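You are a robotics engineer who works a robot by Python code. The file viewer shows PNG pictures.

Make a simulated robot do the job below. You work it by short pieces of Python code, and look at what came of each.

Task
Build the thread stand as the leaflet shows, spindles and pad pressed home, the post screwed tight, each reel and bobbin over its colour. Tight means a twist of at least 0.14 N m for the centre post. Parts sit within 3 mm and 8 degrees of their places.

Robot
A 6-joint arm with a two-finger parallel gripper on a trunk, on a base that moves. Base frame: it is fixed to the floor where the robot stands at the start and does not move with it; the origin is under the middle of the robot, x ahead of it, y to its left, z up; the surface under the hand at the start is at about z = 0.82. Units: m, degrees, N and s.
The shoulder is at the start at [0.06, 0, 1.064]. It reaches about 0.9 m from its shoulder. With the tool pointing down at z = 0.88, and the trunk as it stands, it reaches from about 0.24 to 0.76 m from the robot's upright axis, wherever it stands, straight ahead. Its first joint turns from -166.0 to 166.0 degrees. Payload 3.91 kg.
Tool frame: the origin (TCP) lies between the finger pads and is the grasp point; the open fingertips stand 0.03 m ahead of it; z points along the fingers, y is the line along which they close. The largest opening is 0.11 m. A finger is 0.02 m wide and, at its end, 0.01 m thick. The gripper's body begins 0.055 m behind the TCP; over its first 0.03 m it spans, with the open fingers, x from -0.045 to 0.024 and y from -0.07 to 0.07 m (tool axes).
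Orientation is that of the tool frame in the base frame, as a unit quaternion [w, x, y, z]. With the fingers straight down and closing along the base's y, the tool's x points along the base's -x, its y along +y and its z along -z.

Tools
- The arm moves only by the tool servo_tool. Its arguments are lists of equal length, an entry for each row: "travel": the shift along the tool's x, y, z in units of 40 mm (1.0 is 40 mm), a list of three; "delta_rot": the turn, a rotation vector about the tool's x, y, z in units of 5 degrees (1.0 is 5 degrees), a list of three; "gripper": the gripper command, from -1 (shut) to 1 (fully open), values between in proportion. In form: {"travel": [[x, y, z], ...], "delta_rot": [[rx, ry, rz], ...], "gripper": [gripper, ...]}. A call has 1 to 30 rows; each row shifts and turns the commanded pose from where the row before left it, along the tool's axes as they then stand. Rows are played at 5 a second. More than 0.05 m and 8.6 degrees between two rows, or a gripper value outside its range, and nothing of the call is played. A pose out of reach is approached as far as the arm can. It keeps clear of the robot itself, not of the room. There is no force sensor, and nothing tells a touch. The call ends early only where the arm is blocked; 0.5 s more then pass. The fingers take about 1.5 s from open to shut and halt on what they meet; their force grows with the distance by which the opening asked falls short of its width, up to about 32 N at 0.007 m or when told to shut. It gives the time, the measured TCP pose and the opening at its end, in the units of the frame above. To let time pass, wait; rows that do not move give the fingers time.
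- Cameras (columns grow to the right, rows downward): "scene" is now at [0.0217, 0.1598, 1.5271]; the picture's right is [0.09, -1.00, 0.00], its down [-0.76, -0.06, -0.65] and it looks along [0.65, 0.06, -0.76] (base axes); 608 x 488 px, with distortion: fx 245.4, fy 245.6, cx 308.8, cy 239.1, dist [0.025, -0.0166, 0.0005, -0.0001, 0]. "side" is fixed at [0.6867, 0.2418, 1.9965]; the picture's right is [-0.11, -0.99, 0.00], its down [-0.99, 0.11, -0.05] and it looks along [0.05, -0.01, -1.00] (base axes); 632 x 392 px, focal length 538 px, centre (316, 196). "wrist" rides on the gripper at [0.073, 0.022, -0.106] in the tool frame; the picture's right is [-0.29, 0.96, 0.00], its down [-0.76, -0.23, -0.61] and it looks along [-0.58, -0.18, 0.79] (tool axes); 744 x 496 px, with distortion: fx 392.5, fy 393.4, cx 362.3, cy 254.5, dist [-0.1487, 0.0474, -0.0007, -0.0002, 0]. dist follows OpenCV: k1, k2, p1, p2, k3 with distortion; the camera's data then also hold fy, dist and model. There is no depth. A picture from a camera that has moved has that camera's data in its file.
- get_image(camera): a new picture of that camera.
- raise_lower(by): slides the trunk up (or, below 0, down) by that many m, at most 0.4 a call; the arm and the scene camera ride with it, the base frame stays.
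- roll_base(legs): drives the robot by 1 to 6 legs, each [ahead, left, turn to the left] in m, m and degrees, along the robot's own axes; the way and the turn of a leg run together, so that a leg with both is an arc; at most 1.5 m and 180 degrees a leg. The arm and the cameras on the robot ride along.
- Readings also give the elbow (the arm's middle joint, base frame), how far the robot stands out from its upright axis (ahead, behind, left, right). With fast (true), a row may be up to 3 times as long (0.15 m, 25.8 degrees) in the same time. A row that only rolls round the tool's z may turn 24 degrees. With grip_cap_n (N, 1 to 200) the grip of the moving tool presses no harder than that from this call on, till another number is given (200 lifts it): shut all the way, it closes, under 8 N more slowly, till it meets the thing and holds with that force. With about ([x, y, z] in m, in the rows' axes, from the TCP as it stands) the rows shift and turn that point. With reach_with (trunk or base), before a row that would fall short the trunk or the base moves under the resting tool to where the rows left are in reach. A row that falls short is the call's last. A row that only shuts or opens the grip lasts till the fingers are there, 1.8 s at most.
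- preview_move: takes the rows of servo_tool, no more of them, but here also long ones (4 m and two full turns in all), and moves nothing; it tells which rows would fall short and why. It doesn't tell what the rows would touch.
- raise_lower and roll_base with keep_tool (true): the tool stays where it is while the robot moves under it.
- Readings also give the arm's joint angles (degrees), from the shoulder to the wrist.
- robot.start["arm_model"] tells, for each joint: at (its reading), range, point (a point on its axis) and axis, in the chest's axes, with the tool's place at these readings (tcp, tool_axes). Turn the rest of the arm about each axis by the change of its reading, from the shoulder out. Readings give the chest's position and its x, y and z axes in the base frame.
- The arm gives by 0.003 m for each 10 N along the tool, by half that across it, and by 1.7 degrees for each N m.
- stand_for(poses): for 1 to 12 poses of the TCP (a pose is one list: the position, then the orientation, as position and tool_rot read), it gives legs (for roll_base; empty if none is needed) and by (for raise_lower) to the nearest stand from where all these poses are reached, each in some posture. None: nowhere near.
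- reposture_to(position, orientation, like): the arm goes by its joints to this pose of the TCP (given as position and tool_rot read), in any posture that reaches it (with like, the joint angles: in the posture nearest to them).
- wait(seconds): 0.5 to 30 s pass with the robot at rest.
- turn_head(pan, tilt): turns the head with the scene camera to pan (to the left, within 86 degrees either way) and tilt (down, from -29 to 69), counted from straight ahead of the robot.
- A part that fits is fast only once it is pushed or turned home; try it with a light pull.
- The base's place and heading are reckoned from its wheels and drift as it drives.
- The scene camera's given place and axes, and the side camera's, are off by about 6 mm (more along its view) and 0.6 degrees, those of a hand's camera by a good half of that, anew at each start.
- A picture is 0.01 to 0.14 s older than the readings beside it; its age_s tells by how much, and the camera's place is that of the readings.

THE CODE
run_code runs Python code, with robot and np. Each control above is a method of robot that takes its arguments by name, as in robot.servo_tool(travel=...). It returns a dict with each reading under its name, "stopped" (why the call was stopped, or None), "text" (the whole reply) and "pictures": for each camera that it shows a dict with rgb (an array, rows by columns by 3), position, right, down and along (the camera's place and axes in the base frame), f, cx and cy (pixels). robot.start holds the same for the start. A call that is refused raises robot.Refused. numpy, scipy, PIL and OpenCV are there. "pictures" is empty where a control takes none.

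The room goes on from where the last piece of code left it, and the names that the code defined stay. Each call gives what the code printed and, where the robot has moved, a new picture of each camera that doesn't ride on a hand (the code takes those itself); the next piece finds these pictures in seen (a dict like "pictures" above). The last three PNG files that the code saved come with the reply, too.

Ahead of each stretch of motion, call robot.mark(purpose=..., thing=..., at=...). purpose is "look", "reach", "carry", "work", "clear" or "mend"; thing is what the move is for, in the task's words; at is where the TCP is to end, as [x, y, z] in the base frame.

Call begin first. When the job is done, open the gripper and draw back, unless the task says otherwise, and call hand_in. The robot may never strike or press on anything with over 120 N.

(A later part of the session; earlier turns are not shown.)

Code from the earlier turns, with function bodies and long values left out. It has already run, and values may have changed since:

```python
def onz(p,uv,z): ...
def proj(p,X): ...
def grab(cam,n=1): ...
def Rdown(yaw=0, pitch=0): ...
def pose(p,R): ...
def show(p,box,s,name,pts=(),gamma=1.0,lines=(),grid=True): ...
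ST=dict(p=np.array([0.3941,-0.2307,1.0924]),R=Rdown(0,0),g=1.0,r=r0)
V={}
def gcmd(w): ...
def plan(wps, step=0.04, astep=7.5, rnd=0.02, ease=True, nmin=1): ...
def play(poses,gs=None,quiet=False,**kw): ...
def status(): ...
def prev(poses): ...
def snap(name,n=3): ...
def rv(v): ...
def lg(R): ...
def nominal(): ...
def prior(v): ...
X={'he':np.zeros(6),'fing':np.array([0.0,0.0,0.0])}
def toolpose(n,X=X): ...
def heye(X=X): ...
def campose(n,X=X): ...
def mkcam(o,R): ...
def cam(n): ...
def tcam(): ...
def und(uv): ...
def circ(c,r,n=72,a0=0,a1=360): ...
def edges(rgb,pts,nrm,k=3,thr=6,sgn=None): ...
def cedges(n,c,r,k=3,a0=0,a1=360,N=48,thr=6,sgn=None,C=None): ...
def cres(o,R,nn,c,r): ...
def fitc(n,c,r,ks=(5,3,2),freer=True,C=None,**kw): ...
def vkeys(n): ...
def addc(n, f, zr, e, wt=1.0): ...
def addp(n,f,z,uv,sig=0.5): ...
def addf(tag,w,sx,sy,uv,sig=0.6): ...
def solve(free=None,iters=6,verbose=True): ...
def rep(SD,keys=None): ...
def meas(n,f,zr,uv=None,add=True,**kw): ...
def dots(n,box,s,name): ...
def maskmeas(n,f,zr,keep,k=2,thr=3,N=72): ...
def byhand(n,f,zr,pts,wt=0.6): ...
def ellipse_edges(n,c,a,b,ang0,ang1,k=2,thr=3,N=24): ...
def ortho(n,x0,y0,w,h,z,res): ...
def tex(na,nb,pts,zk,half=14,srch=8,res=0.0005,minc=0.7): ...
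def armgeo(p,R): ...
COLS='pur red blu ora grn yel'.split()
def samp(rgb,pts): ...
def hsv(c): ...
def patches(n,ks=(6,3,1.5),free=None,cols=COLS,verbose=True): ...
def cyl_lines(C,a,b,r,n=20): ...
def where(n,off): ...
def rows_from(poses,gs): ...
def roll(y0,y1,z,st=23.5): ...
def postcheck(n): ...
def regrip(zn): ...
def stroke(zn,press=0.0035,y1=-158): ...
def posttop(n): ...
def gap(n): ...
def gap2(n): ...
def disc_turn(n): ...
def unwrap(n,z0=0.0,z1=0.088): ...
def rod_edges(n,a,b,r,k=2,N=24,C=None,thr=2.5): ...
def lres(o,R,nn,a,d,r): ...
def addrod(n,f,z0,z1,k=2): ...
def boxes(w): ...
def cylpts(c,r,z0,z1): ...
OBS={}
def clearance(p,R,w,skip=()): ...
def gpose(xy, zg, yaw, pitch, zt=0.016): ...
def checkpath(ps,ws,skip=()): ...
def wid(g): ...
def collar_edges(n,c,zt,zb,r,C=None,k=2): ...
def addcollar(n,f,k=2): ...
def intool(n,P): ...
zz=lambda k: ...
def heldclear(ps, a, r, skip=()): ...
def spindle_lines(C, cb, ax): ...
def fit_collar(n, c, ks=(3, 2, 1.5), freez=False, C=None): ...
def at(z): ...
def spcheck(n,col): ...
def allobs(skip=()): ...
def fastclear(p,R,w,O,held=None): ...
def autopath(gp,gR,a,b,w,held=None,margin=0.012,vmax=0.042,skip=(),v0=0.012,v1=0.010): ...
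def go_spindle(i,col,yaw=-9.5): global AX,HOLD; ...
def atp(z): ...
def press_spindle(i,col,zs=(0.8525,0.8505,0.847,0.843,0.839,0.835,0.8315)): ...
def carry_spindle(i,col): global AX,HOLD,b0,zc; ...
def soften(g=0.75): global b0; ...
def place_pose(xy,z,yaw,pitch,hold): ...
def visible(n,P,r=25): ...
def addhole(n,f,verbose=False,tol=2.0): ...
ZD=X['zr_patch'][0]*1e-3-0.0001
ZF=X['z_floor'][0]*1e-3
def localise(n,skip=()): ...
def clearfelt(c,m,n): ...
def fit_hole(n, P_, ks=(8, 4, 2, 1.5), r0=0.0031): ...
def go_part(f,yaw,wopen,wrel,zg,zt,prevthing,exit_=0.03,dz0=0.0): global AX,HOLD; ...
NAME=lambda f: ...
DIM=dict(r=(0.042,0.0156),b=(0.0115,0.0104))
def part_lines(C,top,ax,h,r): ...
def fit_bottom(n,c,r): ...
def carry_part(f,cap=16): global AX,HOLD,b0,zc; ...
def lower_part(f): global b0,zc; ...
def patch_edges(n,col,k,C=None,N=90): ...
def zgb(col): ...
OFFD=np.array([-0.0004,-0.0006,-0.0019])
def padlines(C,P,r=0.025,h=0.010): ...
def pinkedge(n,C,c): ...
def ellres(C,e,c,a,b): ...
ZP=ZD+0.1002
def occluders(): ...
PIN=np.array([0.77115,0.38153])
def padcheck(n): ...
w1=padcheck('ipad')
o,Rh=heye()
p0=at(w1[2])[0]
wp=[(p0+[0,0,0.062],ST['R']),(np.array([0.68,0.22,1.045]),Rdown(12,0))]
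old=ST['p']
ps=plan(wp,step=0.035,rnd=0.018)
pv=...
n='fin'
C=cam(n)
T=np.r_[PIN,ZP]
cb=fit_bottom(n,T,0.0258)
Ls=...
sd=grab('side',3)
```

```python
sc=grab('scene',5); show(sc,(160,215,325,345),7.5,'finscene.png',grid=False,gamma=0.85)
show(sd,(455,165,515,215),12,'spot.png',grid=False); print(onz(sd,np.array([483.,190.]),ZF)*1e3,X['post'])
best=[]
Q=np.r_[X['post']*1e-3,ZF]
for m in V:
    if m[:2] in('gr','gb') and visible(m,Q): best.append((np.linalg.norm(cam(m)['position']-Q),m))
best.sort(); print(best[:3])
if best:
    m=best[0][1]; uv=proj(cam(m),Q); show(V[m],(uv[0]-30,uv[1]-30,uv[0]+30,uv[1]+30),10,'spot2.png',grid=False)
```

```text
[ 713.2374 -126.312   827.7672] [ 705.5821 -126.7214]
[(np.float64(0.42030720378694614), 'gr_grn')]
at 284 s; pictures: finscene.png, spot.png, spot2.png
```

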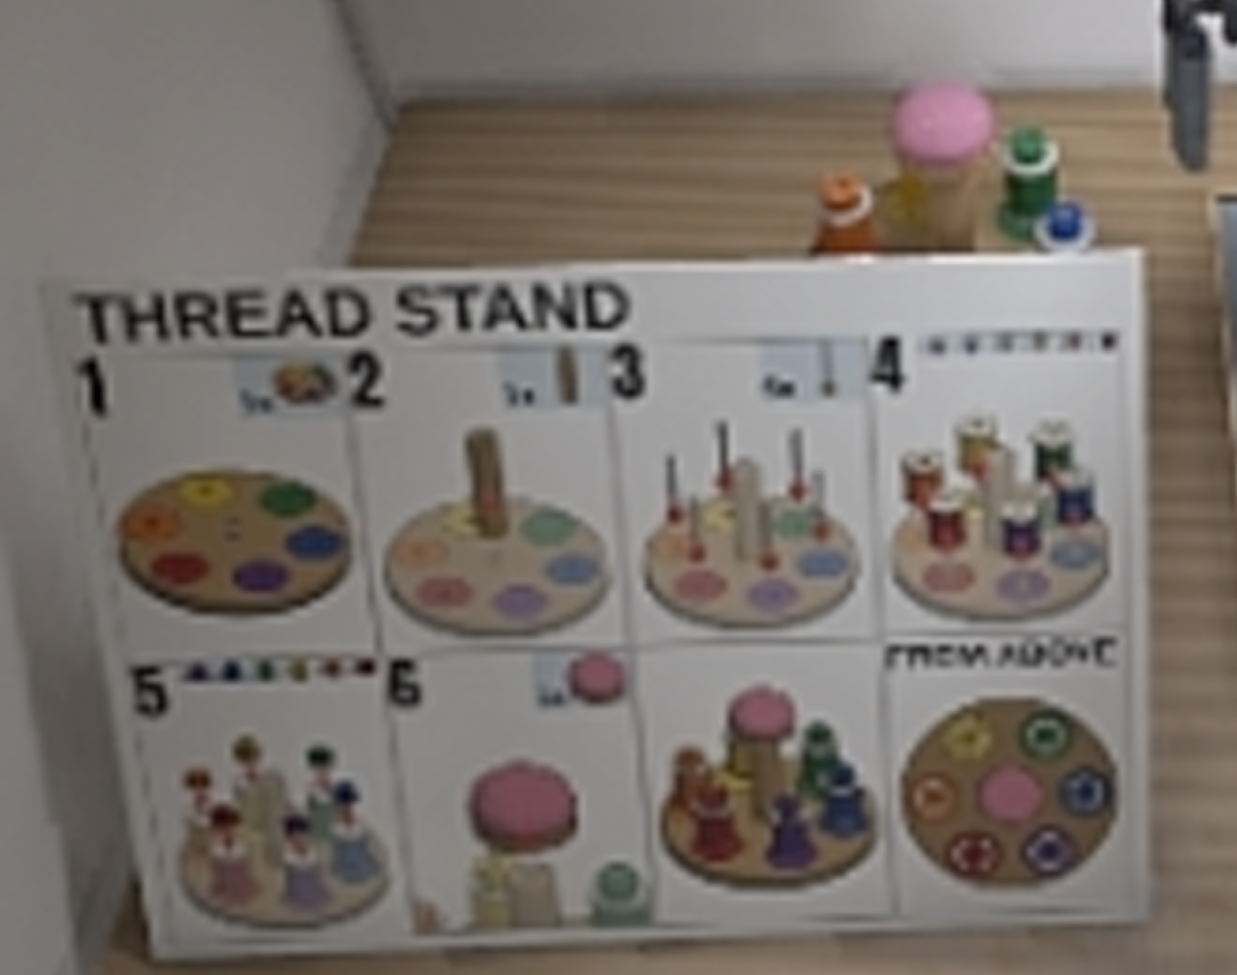

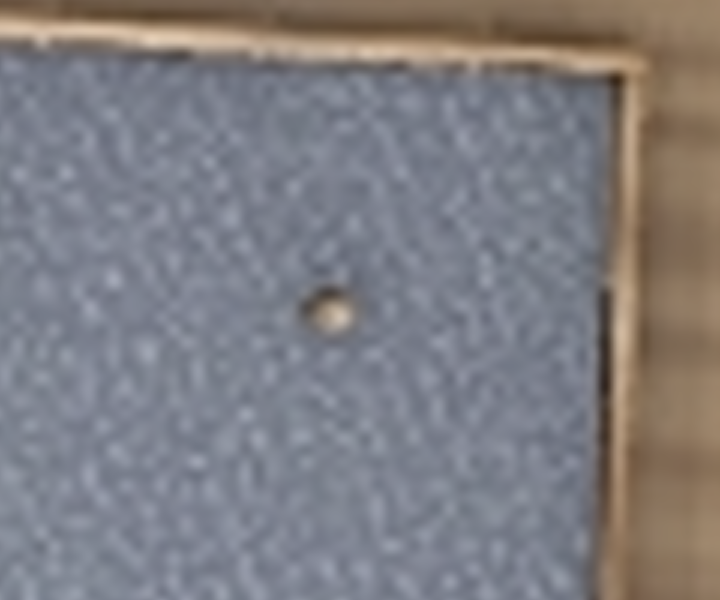

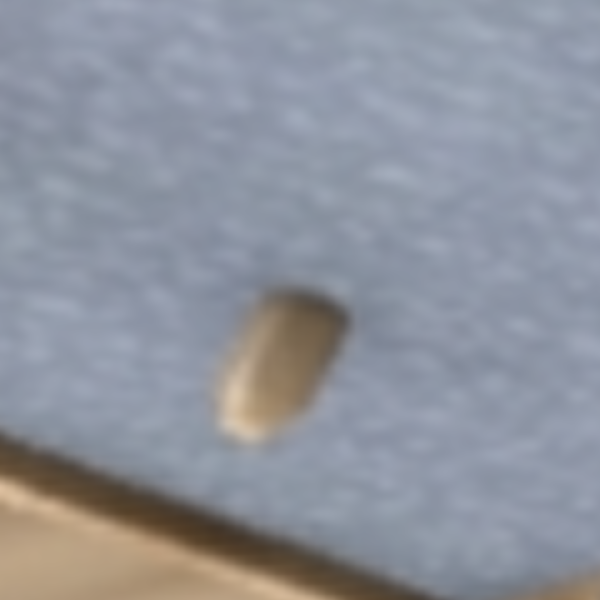

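Request:
hand_in()

```text
Handed in.
```

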